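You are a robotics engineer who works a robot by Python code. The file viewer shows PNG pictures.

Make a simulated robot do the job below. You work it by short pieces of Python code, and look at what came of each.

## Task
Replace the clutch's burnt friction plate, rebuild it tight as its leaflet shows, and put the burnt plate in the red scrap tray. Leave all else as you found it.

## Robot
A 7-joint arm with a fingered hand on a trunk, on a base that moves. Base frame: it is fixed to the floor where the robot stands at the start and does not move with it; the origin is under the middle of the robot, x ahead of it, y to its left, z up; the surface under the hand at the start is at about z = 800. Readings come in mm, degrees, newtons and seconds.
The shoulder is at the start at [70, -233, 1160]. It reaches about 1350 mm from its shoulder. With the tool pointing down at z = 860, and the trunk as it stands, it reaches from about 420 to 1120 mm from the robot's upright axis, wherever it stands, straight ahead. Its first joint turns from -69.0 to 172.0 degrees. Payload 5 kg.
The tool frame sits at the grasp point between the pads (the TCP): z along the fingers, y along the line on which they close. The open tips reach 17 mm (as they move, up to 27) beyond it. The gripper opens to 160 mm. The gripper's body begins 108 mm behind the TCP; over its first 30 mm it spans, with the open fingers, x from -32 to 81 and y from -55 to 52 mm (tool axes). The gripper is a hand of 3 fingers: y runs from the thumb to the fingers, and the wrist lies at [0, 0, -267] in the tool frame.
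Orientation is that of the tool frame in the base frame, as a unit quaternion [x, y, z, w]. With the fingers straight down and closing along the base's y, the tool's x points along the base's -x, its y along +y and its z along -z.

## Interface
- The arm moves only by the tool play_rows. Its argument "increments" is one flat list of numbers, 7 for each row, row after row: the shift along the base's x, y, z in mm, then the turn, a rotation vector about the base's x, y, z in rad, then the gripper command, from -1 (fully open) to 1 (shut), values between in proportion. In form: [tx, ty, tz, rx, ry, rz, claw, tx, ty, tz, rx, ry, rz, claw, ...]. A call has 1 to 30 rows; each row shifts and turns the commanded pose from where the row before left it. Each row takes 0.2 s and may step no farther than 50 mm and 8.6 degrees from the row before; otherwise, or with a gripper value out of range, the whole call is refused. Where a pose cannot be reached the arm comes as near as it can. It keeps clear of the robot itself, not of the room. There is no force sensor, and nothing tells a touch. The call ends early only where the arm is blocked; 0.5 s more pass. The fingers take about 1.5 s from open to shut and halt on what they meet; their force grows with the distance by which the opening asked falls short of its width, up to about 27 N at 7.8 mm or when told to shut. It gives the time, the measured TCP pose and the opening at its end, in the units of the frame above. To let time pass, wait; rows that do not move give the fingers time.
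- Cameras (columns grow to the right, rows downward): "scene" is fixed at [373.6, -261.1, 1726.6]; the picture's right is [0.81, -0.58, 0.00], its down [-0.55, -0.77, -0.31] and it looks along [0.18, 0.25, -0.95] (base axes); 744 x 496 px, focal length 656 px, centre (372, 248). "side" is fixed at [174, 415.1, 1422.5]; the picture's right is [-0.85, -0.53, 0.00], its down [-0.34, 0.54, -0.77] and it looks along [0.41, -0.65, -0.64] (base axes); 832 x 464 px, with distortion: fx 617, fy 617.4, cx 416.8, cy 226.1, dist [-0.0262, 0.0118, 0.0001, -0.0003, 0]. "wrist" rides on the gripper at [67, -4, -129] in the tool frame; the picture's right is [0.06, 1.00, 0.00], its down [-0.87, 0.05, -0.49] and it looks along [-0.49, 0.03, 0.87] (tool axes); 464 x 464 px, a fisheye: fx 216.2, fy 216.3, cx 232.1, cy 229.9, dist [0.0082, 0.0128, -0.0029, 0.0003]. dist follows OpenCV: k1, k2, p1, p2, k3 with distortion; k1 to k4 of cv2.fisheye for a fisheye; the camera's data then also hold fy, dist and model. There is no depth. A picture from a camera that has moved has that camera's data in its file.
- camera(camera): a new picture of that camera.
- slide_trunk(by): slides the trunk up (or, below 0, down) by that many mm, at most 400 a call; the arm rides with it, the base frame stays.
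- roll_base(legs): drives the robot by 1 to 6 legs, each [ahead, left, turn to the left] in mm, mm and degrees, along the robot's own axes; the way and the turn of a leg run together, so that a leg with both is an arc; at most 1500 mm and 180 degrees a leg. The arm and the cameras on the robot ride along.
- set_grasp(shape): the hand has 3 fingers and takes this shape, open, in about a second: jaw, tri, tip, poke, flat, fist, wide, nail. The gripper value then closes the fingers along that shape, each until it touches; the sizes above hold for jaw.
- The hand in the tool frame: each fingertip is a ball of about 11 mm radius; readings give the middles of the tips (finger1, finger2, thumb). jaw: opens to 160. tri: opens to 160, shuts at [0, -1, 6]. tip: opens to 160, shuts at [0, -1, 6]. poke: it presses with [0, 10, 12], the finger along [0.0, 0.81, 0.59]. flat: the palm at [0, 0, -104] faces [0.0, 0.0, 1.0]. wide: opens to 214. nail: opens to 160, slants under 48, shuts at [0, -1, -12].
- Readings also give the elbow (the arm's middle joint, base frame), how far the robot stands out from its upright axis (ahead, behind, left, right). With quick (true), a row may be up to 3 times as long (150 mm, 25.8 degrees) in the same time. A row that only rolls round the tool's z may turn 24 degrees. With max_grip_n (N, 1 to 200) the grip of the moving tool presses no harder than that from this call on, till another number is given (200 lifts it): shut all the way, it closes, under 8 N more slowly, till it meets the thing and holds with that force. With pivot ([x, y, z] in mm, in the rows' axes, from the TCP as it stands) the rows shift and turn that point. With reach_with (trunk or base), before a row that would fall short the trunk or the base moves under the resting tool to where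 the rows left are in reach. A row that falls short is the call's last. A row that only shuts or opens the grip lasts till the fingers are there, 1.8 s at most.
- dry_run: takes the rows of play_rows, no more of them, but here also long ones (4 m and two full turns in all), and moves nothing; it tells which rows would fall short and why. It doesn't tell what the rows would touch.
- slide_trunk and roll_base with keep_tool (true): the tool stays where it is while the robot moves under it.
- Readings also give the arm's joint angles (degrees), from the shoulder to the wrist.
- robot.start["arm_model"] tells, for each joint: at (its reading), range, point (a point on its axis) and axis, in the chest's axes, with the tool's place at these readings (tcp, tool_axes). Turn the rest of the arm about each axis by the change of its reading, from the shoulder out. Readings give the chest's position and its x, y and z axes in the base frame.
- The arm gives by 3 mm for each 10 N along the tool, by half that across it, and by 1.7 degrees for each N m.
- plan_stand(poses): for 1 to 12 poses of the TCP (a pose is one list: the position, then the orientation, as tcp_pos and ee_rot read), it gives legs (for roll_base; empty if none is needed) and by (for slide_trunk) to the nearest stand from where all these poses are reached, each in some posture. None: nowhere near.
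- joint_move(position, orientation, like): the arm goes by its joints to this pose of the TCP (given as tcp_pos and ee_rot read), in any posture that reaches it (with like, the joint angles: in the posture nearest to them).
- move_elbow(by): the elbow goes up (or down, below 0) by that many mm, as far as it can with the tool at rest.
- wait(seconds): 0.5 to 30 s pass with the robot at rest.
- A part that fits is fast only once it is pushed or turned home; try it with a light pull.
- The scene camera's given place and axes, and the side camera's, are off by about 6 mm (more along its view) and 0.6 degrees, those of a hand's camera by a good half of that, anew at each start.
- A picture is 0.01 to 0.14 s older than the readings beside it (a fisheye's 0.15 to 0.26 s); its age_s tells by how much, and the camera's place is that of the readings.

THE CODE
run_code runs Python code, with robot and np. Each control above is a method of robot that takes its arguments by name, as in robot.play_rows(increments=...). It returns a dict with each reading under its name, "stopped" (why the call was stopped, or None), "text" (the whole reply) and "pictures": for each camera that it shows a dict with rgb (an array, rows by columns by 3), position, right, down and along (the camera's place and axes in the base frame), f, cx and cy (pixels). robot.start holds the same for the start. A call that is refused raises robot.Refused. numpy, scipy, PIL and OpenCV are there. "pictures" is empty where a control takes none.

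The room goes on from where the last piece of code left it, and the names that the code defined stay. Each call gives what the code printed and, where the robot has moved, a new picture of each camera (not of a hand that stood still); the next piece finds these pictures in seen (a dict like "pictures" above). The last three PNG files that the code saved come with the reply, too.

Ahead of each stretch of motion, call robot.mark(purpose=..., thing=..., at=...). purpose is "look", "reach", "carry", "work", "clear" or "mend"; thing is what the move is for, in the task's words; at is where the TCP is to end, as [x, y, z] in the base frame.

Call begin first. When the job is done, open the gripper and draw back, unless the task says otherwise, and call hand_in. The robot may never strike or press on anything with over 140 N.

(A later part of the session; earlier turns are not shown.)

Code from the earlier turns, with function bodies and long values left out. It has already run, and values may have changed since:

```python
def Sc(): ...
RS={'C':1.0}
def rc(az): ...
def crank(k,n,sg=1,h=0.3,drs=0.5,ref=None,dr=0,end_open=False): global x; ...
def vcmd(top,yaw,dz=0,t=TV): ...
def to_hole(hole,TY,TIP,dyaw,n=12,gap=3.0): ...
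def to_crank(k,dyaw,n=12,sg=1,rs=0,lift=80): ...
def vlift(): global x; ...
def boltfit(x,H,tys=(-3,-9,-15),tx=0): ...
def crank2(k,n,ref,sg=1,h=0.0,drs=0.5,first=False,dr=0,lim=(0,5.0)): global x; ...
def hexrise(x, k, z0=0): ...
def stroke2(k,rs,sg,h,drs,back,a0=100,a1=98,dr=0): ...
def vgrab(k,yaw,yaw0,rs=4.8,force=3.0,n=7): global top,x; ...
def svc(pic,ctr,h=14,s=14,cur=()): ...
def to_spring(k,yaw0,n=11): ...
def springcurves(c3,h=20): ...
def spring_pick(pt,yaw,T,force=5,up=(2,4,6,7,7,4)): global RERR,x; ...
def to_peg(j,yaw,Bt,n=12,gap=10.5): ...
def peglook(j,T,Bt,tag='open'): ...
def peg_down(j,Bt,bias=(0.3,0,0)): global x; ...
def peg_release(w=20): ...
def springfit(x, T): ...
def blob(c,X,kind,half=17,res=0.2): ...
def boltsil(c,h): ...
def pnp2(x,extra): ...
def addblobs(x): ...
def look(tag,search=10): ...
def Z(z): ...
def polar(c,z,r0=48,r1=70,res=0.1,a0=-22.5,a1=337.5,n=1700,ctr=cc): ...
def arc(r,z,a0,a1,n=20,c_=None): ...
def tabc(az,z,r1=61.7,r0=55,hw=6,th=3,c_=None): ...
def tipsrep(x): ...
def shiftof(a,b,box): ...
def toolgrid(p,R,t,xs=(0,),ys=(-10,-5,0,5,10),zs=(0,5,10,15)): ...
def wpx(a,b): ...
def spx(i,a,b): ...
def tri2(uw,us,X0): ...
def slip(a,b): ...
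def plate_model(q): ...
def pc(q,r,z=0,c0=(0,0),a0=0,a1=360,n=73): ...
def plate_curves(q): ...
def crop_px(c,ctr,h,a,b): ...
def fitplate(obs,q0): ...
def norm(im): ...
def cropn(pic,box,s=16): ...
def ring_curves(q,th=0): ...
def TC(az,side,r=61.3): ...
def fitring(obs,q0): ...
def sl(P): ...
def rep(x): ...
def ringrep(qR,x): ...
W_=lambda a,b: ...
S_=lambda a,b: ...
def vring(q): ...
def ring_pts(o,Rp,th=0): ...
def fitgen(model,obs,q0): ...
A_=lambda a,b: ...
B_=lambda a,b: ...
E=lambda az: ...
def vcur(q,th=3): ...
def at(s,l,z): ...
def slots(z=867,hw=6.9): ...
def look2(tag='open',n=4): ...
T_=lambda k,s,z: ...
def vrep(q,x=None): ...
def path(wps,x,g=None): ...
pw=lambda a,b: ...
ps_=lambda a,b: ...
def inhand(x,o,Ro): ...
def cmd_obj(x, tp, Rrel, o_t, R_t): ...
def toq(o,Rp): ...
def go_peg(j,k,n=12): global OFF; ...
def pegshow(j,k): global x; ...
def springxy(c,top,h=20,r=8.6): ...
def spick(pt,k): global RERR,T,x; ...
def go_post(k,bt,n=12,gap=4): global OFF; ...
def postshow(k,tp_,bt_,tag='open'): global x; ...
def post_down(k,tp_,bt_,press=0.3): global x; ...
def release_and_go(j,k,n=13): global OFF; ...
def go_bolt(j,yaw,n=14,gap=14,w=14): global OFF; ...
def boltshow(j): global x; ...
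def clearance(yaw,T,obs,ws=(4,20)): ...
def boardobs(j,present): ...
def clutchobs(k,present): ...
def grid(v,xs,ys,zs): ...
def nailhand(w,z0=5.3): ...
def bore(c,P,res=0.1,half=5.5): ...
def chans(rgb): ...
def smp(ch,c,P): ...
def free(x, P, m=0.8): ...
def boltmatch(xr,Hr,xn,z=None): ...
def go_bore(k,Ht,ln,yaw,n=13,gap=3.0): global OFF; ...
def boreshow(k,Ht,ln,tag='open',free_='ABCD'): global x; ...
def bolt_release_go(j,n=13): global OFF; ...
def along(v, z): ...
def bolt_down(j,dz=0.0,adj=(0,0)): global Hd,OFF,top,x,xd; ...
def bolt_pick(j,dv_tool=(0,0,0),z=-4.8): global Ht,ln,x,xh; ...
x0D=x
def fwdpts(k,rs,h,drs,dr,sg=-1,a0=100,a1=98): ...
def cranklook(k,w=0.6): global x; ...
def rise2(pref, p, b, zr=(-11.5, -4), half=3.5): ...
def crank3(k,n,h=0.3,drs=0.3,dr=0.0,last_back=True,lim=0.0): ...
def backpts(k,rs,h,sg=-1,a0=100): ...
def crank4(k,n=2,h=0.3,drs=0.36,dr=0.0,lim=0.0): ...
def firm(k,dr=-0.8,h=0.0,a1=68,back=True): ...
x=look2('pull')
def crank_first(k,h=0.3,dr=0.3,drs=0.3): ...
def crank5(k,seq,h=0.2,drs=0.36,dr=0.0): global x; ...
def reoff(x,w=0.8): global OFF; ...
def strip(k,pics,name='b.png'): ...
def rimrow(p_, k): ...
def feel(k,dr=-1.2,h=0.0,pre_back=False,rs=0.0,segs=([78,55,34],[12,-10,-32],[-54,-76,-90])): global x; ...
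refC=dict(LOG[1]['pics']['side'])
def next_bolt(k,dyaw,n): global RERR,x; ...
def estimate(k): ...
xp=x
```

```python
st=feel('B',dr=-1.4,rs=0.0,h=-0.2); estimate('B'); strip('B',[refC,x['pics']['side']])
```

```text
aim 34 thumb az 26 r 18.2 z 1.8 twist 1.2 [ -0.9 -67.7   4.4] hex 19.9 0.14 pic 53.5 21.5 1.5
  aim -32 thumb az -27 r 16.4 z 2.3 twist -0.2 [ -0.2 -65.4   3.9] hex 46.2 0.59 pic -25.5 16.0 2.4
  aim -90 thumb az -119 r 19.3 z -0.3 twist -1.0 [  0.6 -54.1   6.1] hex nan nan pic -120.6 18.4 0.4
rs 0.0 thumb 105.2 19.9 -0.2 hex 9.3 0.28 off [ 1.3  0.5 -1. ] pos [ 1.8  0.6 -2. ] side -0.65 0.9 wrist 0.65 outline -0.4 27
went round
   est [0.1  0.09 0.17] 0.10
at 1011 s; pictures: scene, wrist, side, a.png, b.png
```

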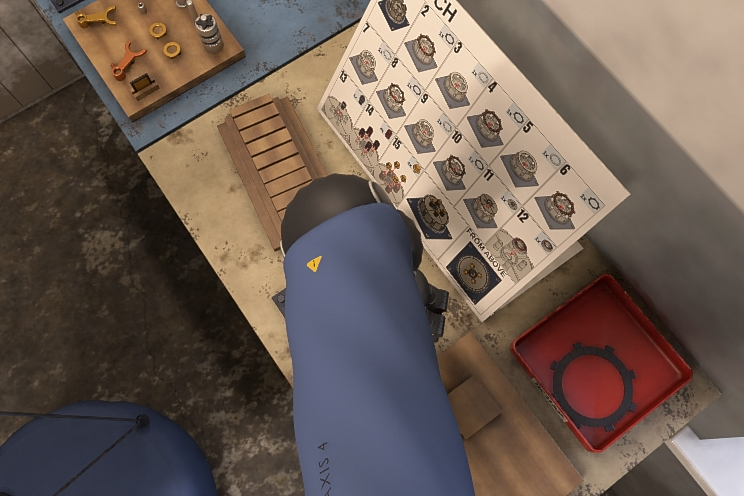

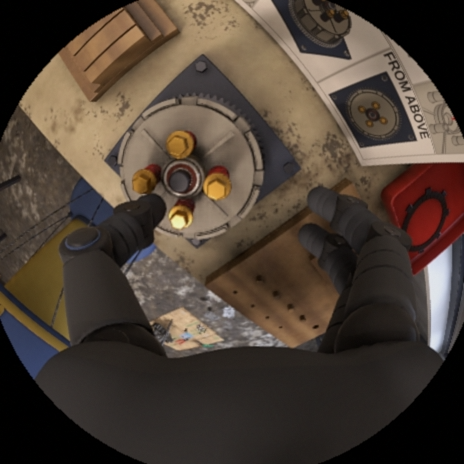

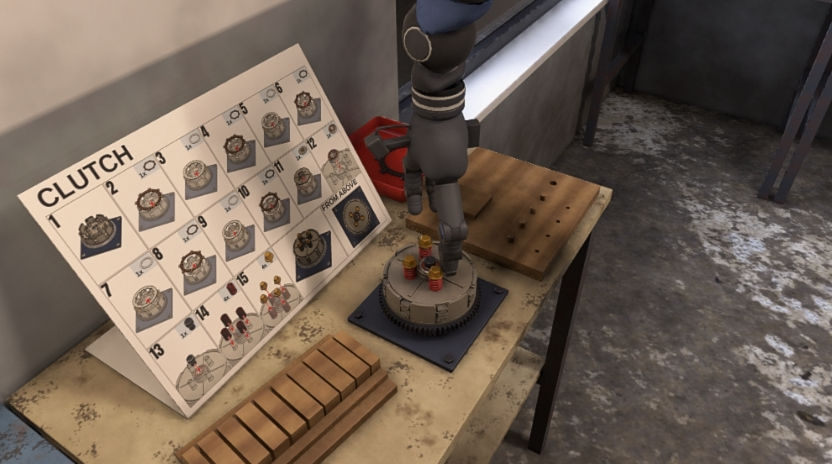

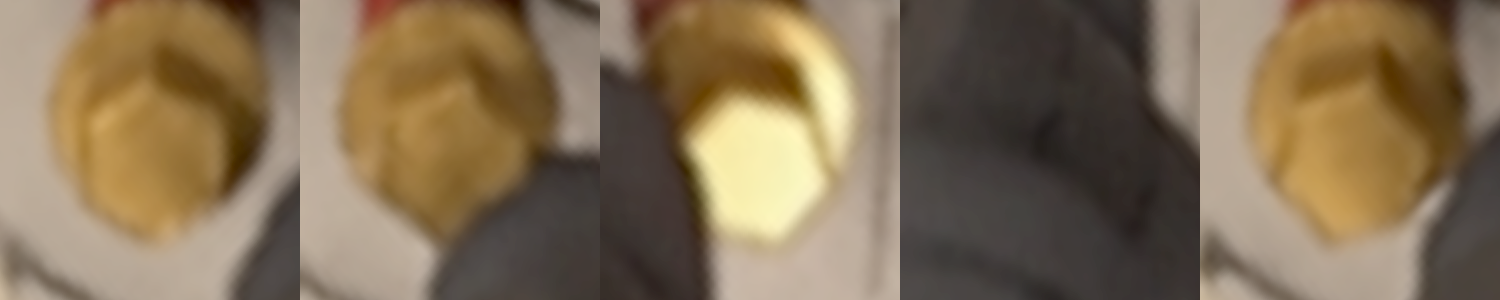

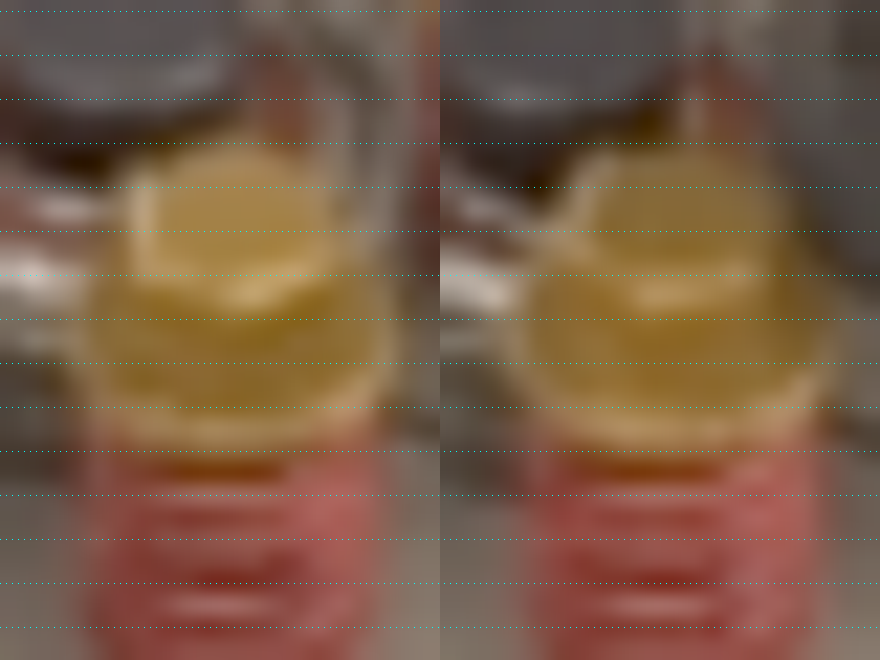

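```python
st=feel('B',dr=-1.4,rs=0.0,h=-0.2); estimate('B'); strip('B',[refC,x['pics']['side']])
```

```text
aim 34 thumb az 31 r 19.5 z 1.2 twist 1.2 [  0.1 -67.    5.2] hex 44.4 0.18 pic 52.6 19.6 1.9
  aim -32 thumb az -20 r 15.4 z 2.6 twist -0.1 [ -0.6 -64.8   5. ] hex 54.9 0.38 pic -20.7 15.2 2.0
  aim -90 thumb az -110 r 15.0 z 1.5 twist -1.0 [ -0.6 -57.    5.5] hex 34.1 0.24 pic -106.4 15.0 0.9
rs 0.0 thumb 102.7 20.6 2.2 hex 26.0 0.41 off [ 0.2 -0.   1.7] pos [-0.1 -0.8  2.1] side -0.75 0.91 wrist 0.15 outline -0.74 27
went round
   est [-0.05  0.    0.  ] 0.00
at 1016 s; pictures: scene, wrist, side, a.png, b.png
```

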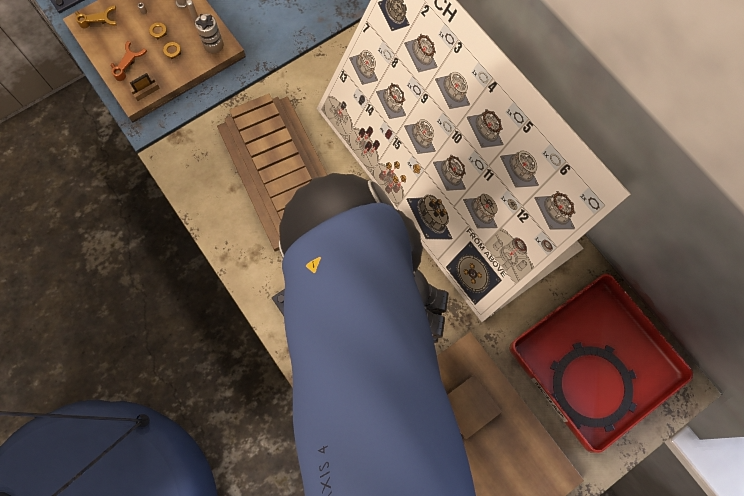

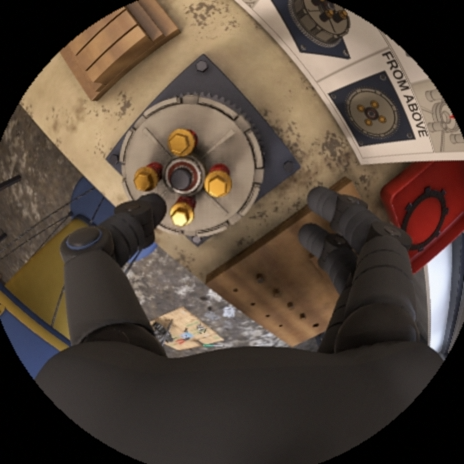

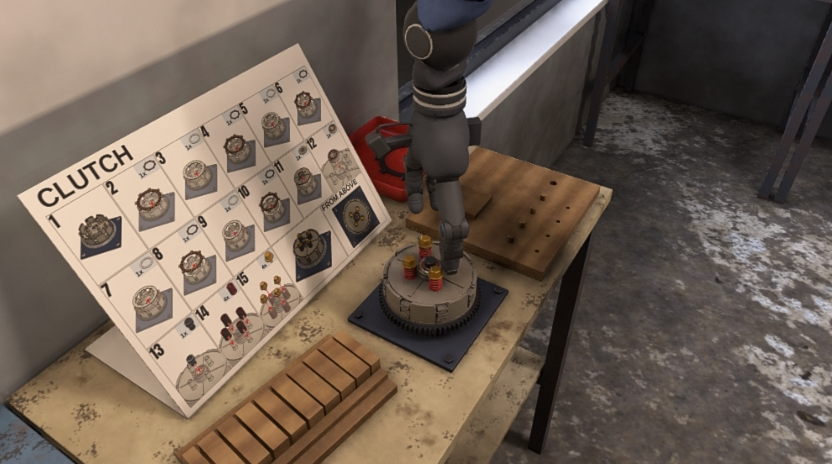

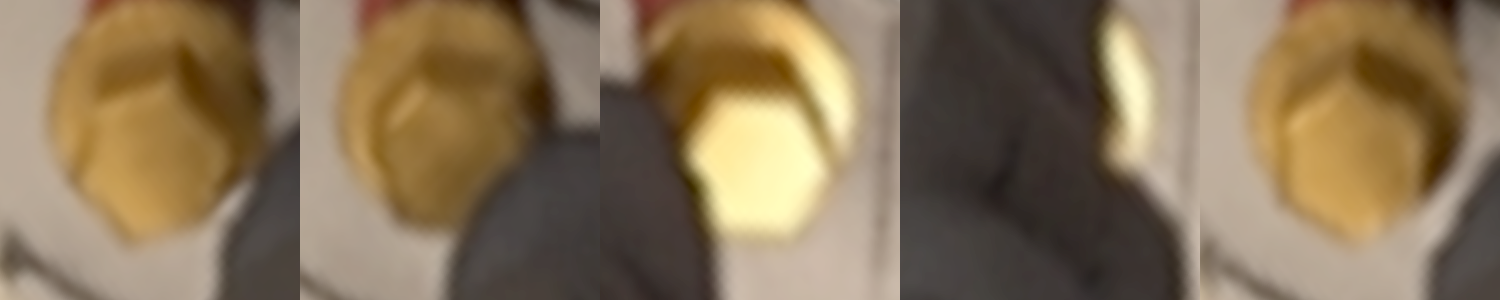

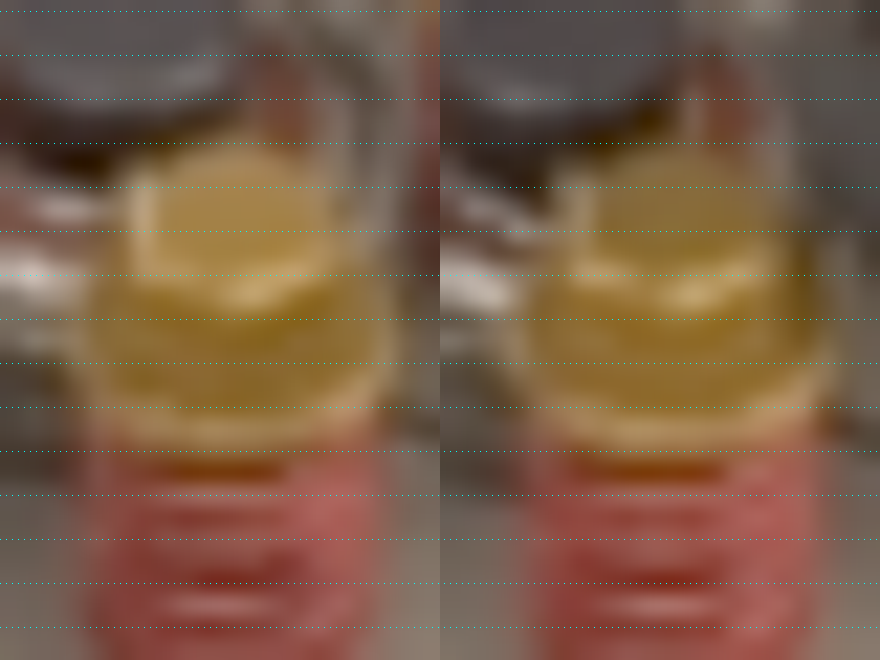

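```python
st=feel('B',dr=-1.5,rs=0.0,h=-0.2); estimate('B'); strip('B',[refC,x['pics']['side']])
```

```text
aim 34 thumb az 34 r 17.6 z -0.5 twist 1.1 [ -0.1 -66.2   4.3] hex 30.1 0.05 pic 53.5 19.7 1.2
  aim -32 thumb az -30 r 15.9 z 0.9 twist -0.2 [ -0.2 -65.2   4.8] hex 37.7 0.43 pic -25.3 16.0 0.7
  aim -90 thumb az -116 r 18.0 z 0.5 twist -0.9 [  0.1 -54.6   4.8] hex 31.8 0.55 pic -116.7 17.2 0.8
rs 0.0 thumb 103.4 22.2 0.8 hex 24.5 0.25 off [-0.2 -0.9  0.2] pos [ 0.3 -0.6 -0.9] side -0.8 0.91 wrist -0.55 outline -0.89 27
went round
   est [-0.1  0.   0. ] 0.00
at 1021 s; pictures: scene, wrist, side, a.png, b.png
```

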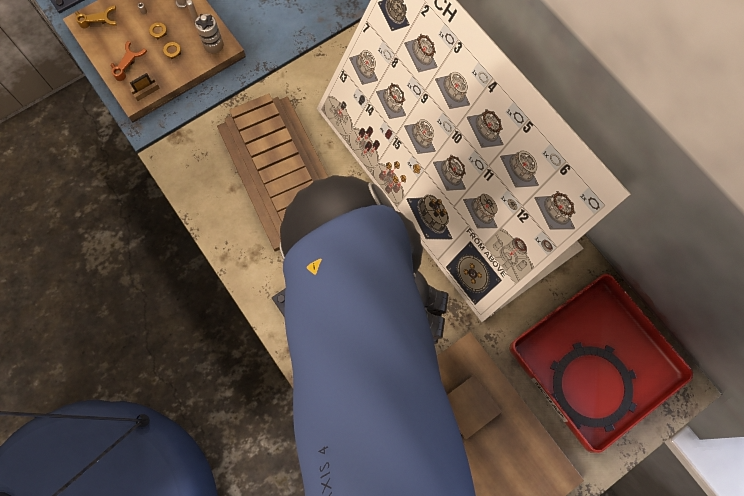

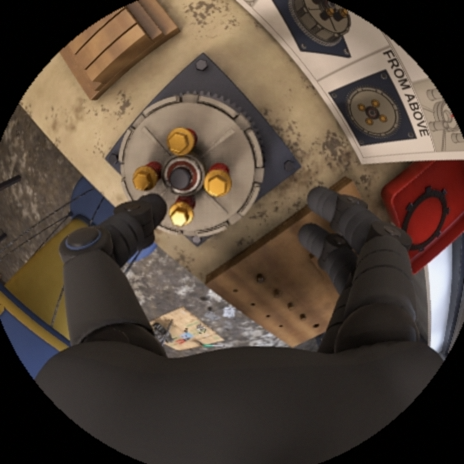

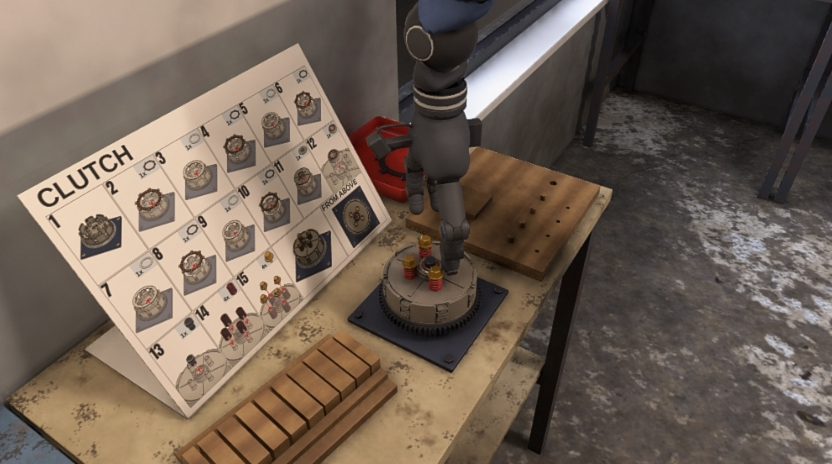

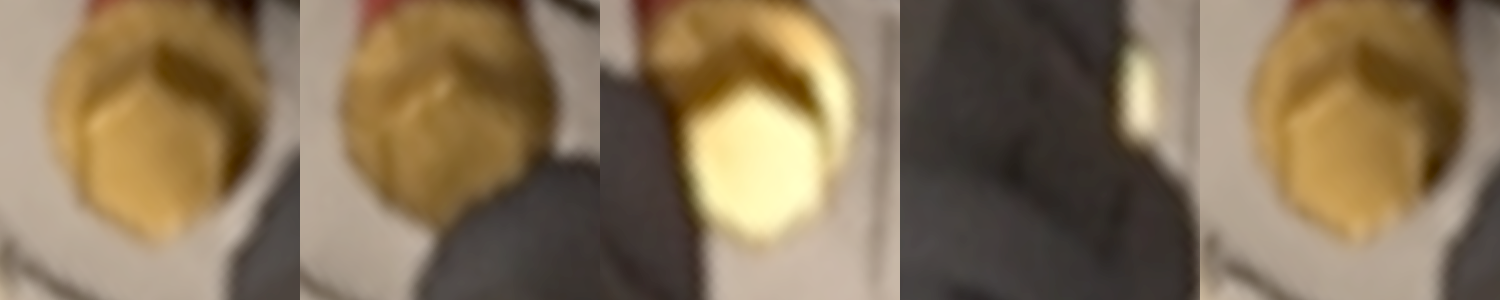

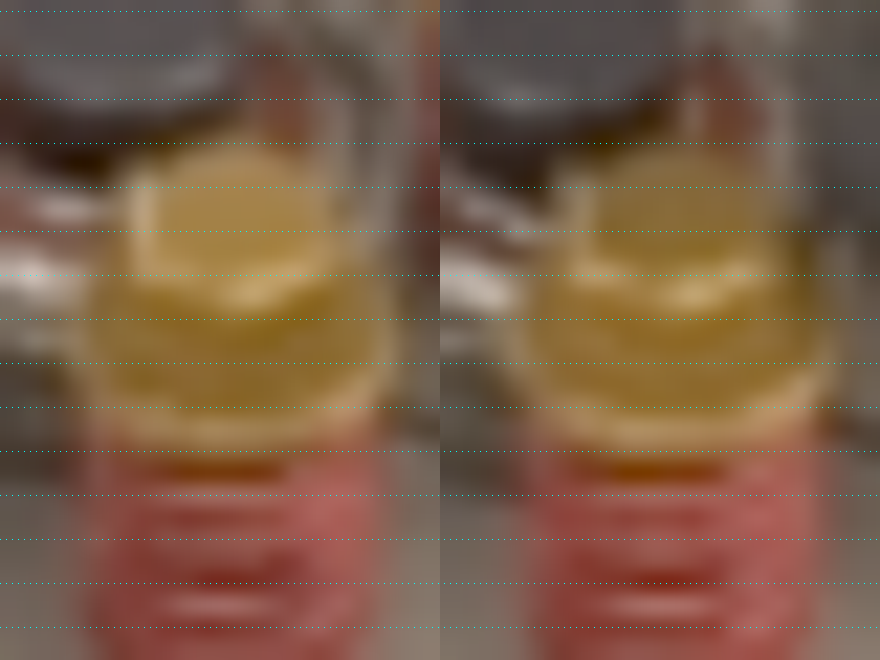

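```python
RS['B']=0; next_bolt('C',-180,12)
```

```text
16 rows, max step 14.0 mm, 19.2 deg
[[484.0, -118.0, 910.0, 0.0], [484.0, -118.0, 924.0, 0.0], [484.0, -118.0, 926.0, -6.0], [483.0, -114.0, 931.0, -23.0], [480.0, -105.0, 936.0, -42.0], [477.0, -95.0, 939.0, -61.0], [474.0, -85.0, 940.0, -80.0], [471.0, -75.0, 940.0, -99.0], [468.0, -65.0, 940.0, -119.0], [465.0, -54.0, 938.0, -138.0], [462.0, -45.0, 936.0, -157.0], [459.0, -36.0, 931.0, -174.0], [458.0, -32.0, 925.0, -180.0], [458.0, -32.0, 923.0, -180.0], [458.0, -32.0, 923.0, -180.0], [458.0, -32.0, 923.0, -180.0]]
to C t 1024.3 pos [456.4 -31.3 922.1] err [-0.17 -1.5  11.22] rerr [-0.06 -0.15 -1.36] yaw 44.8 w 98.9 
   tips [[15.1, 60.2, 5.9], [-14.7, 60.2, 6.1], [-0.2, -61.9, 5.0]] q [ 118.9   23.5 -112.5  113.   -70.3   20.    43.2]
[[15.1, 60.2, 5.9], [-14.7, 60.2, 6.1], [-0.2, -61.9, 5.0]] off [ 0.1 -0.3 -0.3] 100.0 21.5 21.7 rerr [ 0.01 -0.13 -1.46] bias [ 1.5 -0.8  0.8]
A -1.3 0.84 | 0.05 0.98 | -16.34 -14.47 -16.25 -14.72 | hex 29.4 0.32 outline -1.8
B 1.05 0.85 | 0.35 0.95 | -21.02 -20.09 -16.87 -15.0 | hex 36.5 0.21 outline -2.99
C -1.75 0.23 | 7.8 0.66 | -9.01 -7.46 -15.78 -14.32 | hex 16.3 0.53 outline 3.4
D 4.4 0.46 | 2.9 0.89 | -14.08 -9.81 -16.04 -14.59 | hex 32.6 0.15 outline -3.12
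at 1024 s; pictures: scene, wrist, side, a.png, b.png
```

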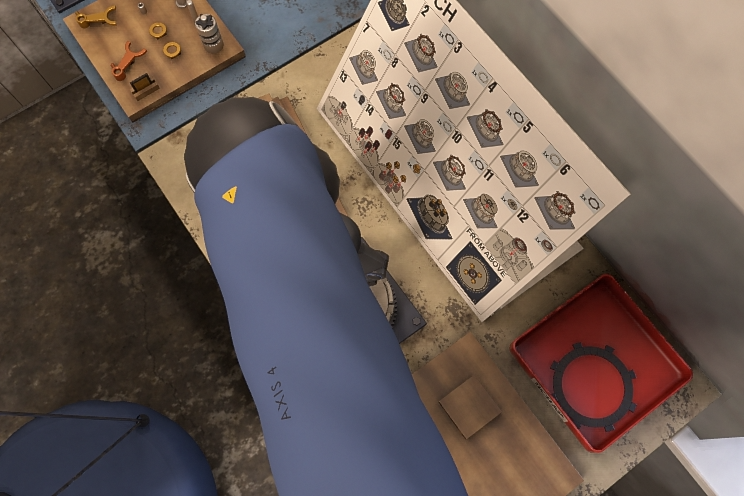

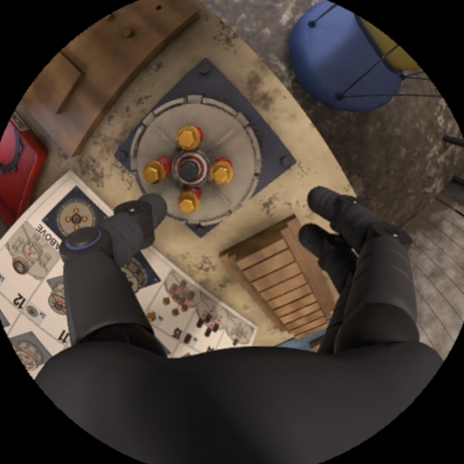

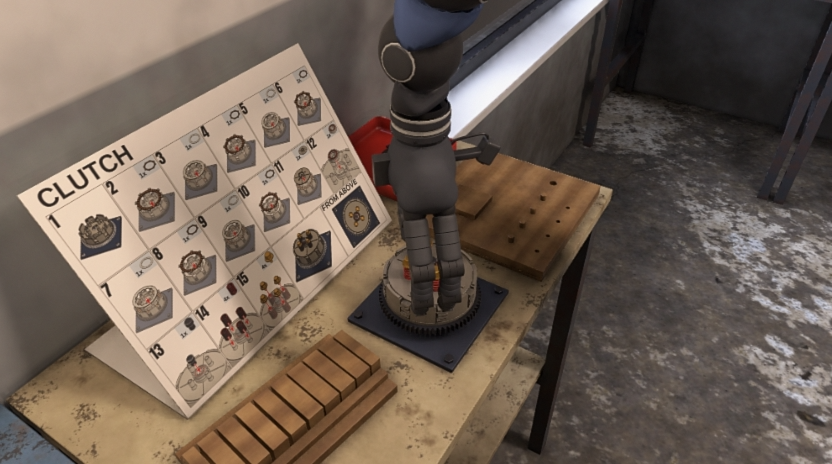

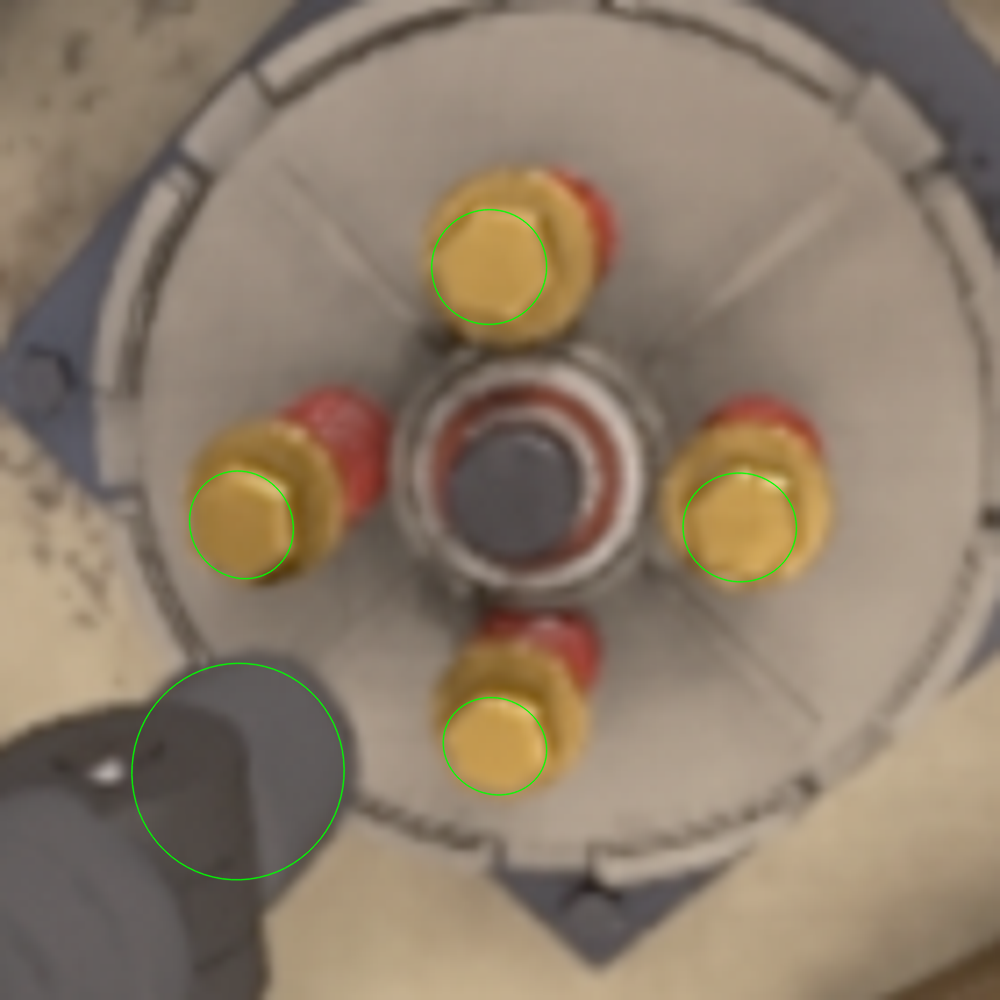

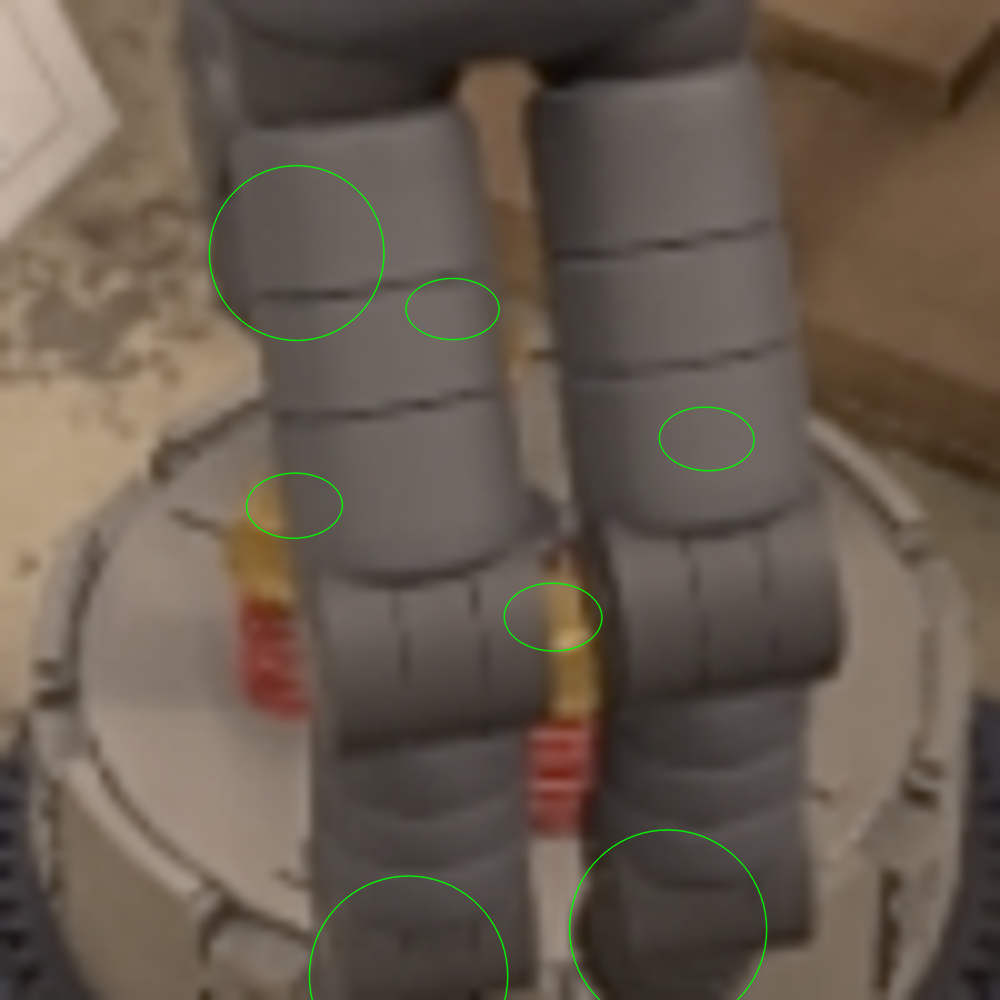

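```python
BIAS=np.array([1.5,-0.8,0.8])
crank_first('C',h=0.2,dr=0.2)
crank5('C','fbf',h=0.0,dr=-0.5,drs=0.3); estimate('C')
strip('C',[refC,x0D['pics']['side'],x['pics']['side']])
```

```text
rs 4.6 thumb 100.6 21.0 6.0 hex 55.3 0.36 off [ 0.2 -1.   0.5] pos [-1.1 -0.8  1.4] side 6.45 0.51 wrist 3.65 outline 2.99 41
rs 4.0 thumb -109.5 22.7 5.3 hex nan nan off [-0.   0.6  1.1] pos [-2.3  0.6  1.6] side 4.15 0.97 wrist 5.25 outline -0.48 37
   rise2 3.65 0.99
   est [3.65 4.37 4.46] 4.37
at 1034 s; pictures: scene, wrist, side, a.png, b.png
```

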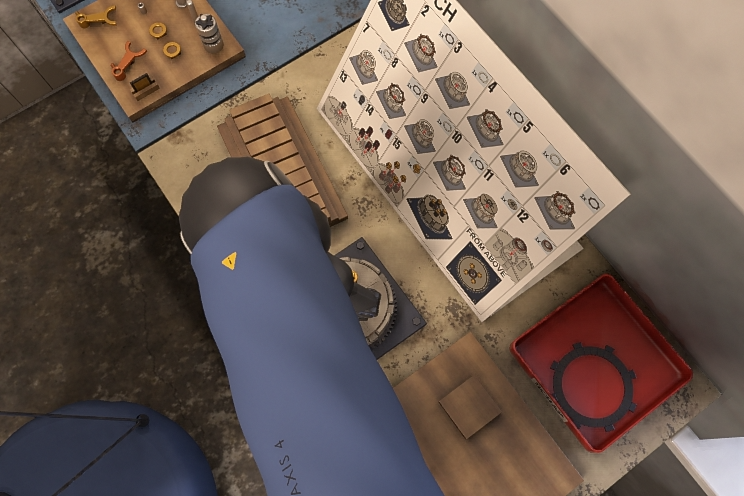

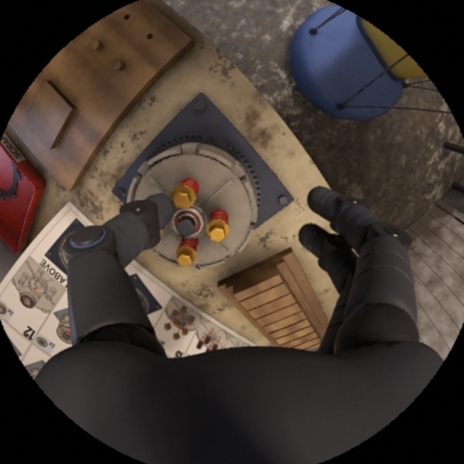

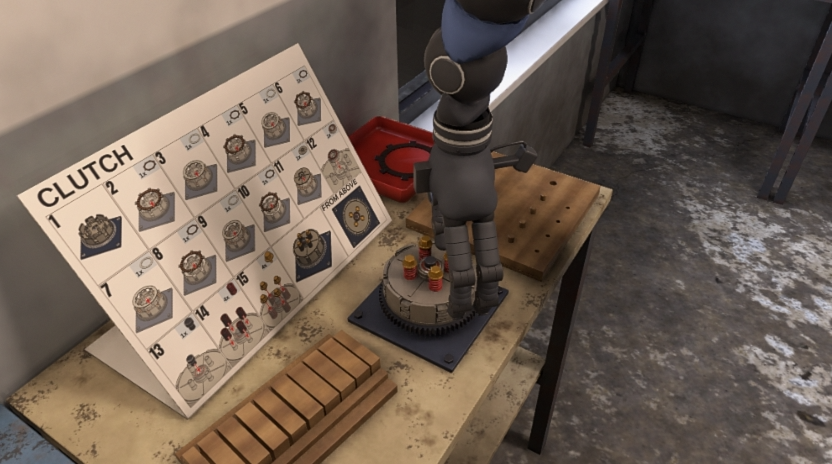

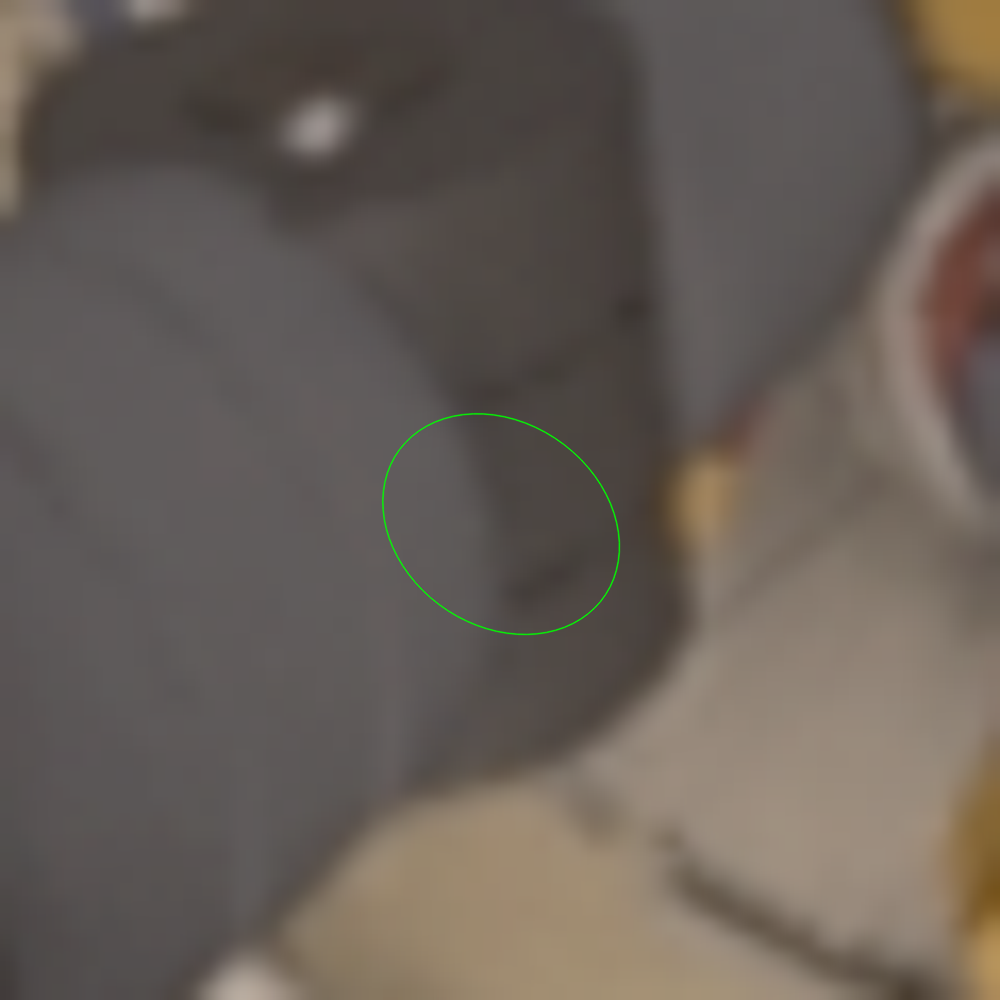

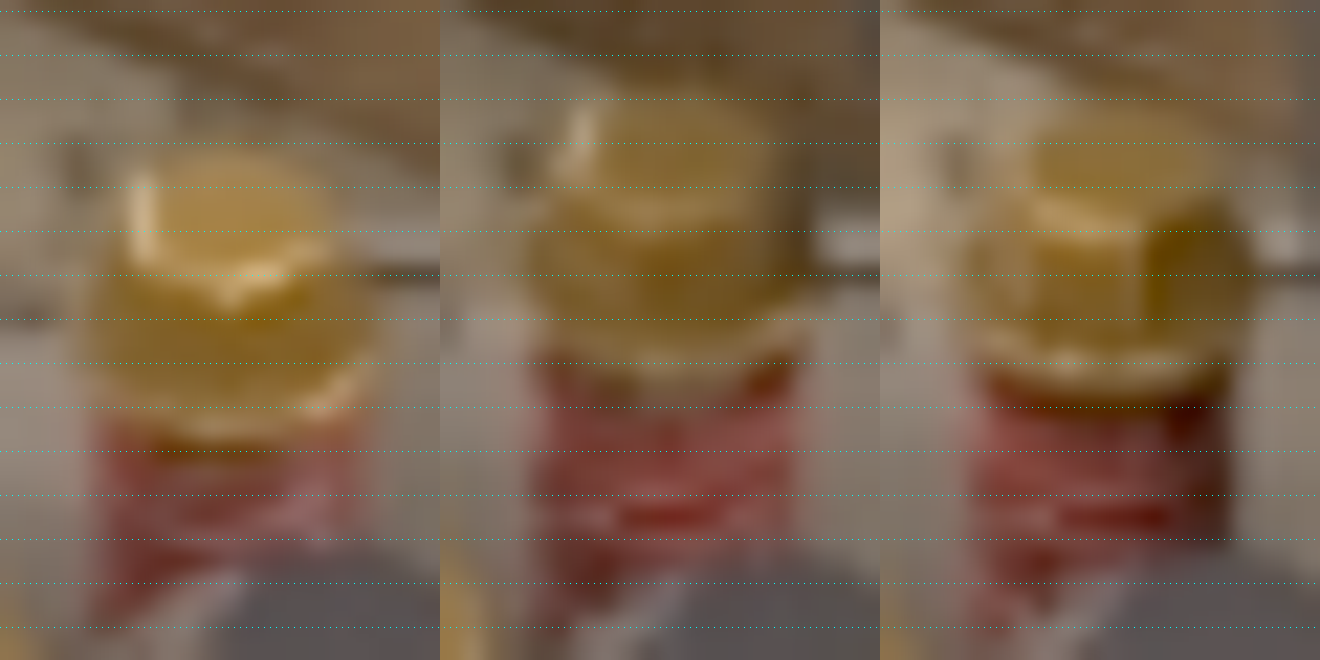

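```python
RS['C']=4.15
for i in range(7):
    r_,r2=crank5('C','bfbf',h=-0.3,dr=-0.7,drs=0.32); est=estimate('C'); est=float(np.median([est,r_[0],r2[0]+0.3])); print('   ->',round(est,2),x['tips'][2])
    RS['C']=float(np.clip(est,RS['C']-0.4,RS['C']+0.6))
    if est<1.15: break
strip('C',[refC,x['pics']['side']])
```

```text
rs 3.5 thumb -110.3 21.8 3.8 hex nan nan off [ 1.3  0.8 -0. ] pos [-0.1  1.2 -0.1] side 3.35 0.97 wrist 7.96 outline -1.18 36
   rise2 3.2 0.99
   est [3.2  3.26 3.08] 3.20
   -> 3.35 [  0.2 -58.    5.1]
rs 2.7 thumb -104.9 23.2 3.1 hex 11.9 0.95 off [-0.3  0.4  0.4] pos [-2.6 -0.8  0.7] side 2.75 0.97 wrist 6.51 outline -1.78 36
   rise2 2.7 0.99
   est [2.7  3.09 2.91] 2.91
   -> 2.91 [  0.8 -60.4   5.4]
rs 2.3 thumb -103.9 24.1 1.9 hex 7.3 0.76 off [-0.8 -0.4 -0.4] pos [-1.4 -0.2 -1.3] side 2.25 0.98 wrist -2.23 outline -2.13 36
   rise2 2.15 0.99
   est [2.15 2.74 2.83] 2.74
   -> 2.45 [  0.8 -60.4   5.4]
rs 1.8 thumb -109.1 22.2 4.2 hex 13.0 0.86 off [0.5 0.7 1.7] pos [-1.1  1.3  2.2] side 1.5 0.96 wrist -2.69 outline -1.72 35
   rise2 0.95 0.99
   est [0.95 1.29 1.11] 1.11
   -> 1.25 [  0.1 -58.8   4.7]
rs 0.8 thumb -99.6 22.4 0.4 hex 2.0 0.44 off [ 0.9 -0.2 -0.2] pos [-0.3 -0.1 -0.5] side 0.7 0.94 wrist 1.97 outline -3.13 35
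   rise2 0.45 0.99
   est [0.45 0.94 1.11] 0.94
   -> 0.75 [  1.  -61.4   5.5]
at 1064 s; pictures: scene, wrist, side, a.png, b.png
```

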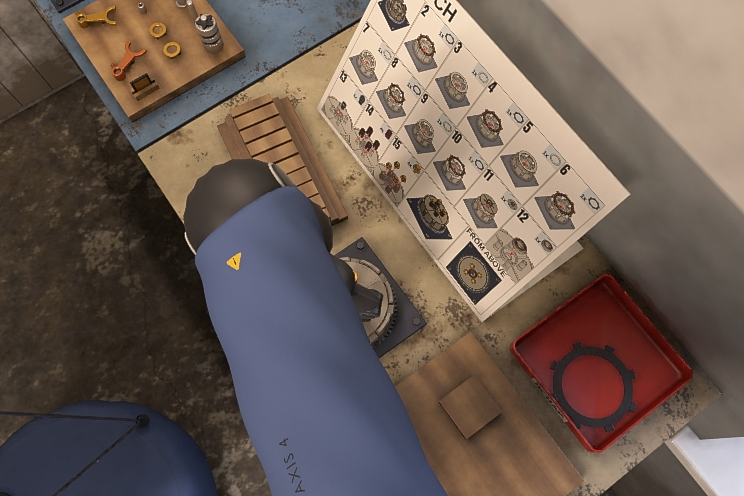

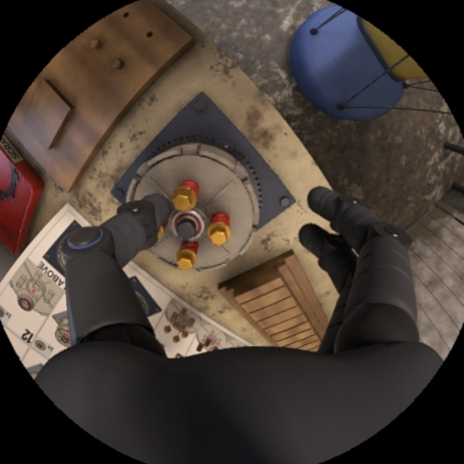

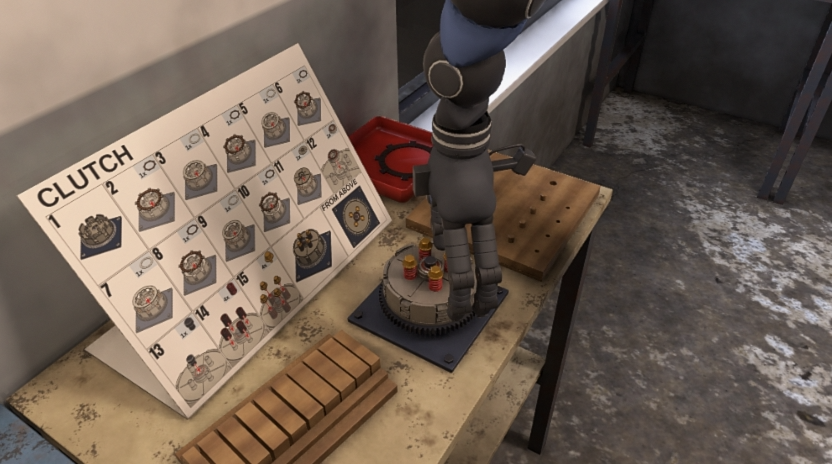

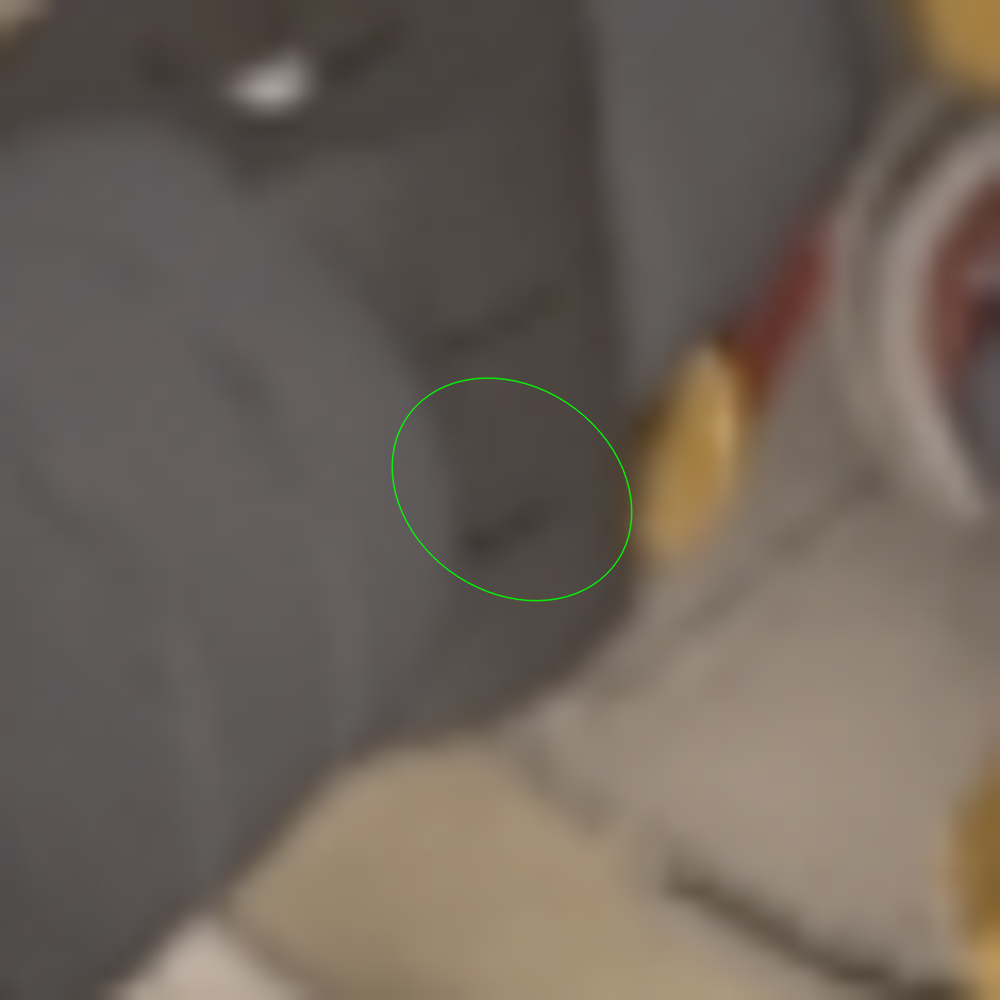

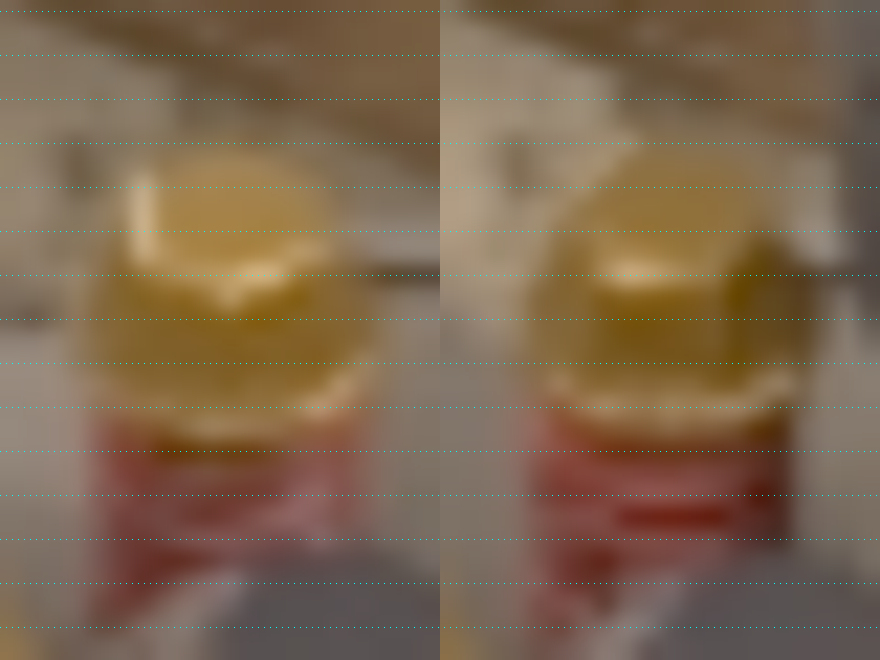

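```python
RS['C']=0.7; BIAS=np.array([1.4,0,0.1])
crank5('C','bf',h=-0.2,dr=-0.8,drs=0.3); estimate('C'); xp=x
st=feel('C',dr=-1.3,rs=0.2,h=-0.2,pre_back=True)
strip('C',[refC,xp['pics']['side']])
```

```text
rs 0.4 thumb -101.8 23.9 1.1 hex 11.1 0.69 off [-0.7 -0.2  0.7] pos [-2.7 -0.7  1. ] side 0.55 0.95 wrist 2.7 outline -3.54 34
   rise2 0.35 0.99
   est [0.35 0.34 0.94] 0.35
  aim 34 thumb az 29 r 18.6 z 2.2 twist 0.8 [ -0.3 -67.    3.6] hex 4.6 0.32 pic 36.3 18.7 3.3
  aim -32 thumb az -17 r 16.7 z 2.0 twist 0.3 [  0.2 -65.4   3.9] hex 56.5 0.37 pic -20.0 16.8 2.8
  aim -90 thumb az -113 r 16.8 z 2.2 twist -0.7 [  0.2 -55.    4.6] hex 3.0 0.32 pic -111.6 17.4 2.3
rs 0.2 thumb 94.6 19.7 1.4 hex 29.3 0.43 off [ 0.7 -1.8  0.7] pos [ 0.1 -1.9 -0. ] side 0.75 0.42 wrist -0.4 outline -1.01 41
went round
at 1074 s; pictures: scene, wrist, side, a.png, b.png
```

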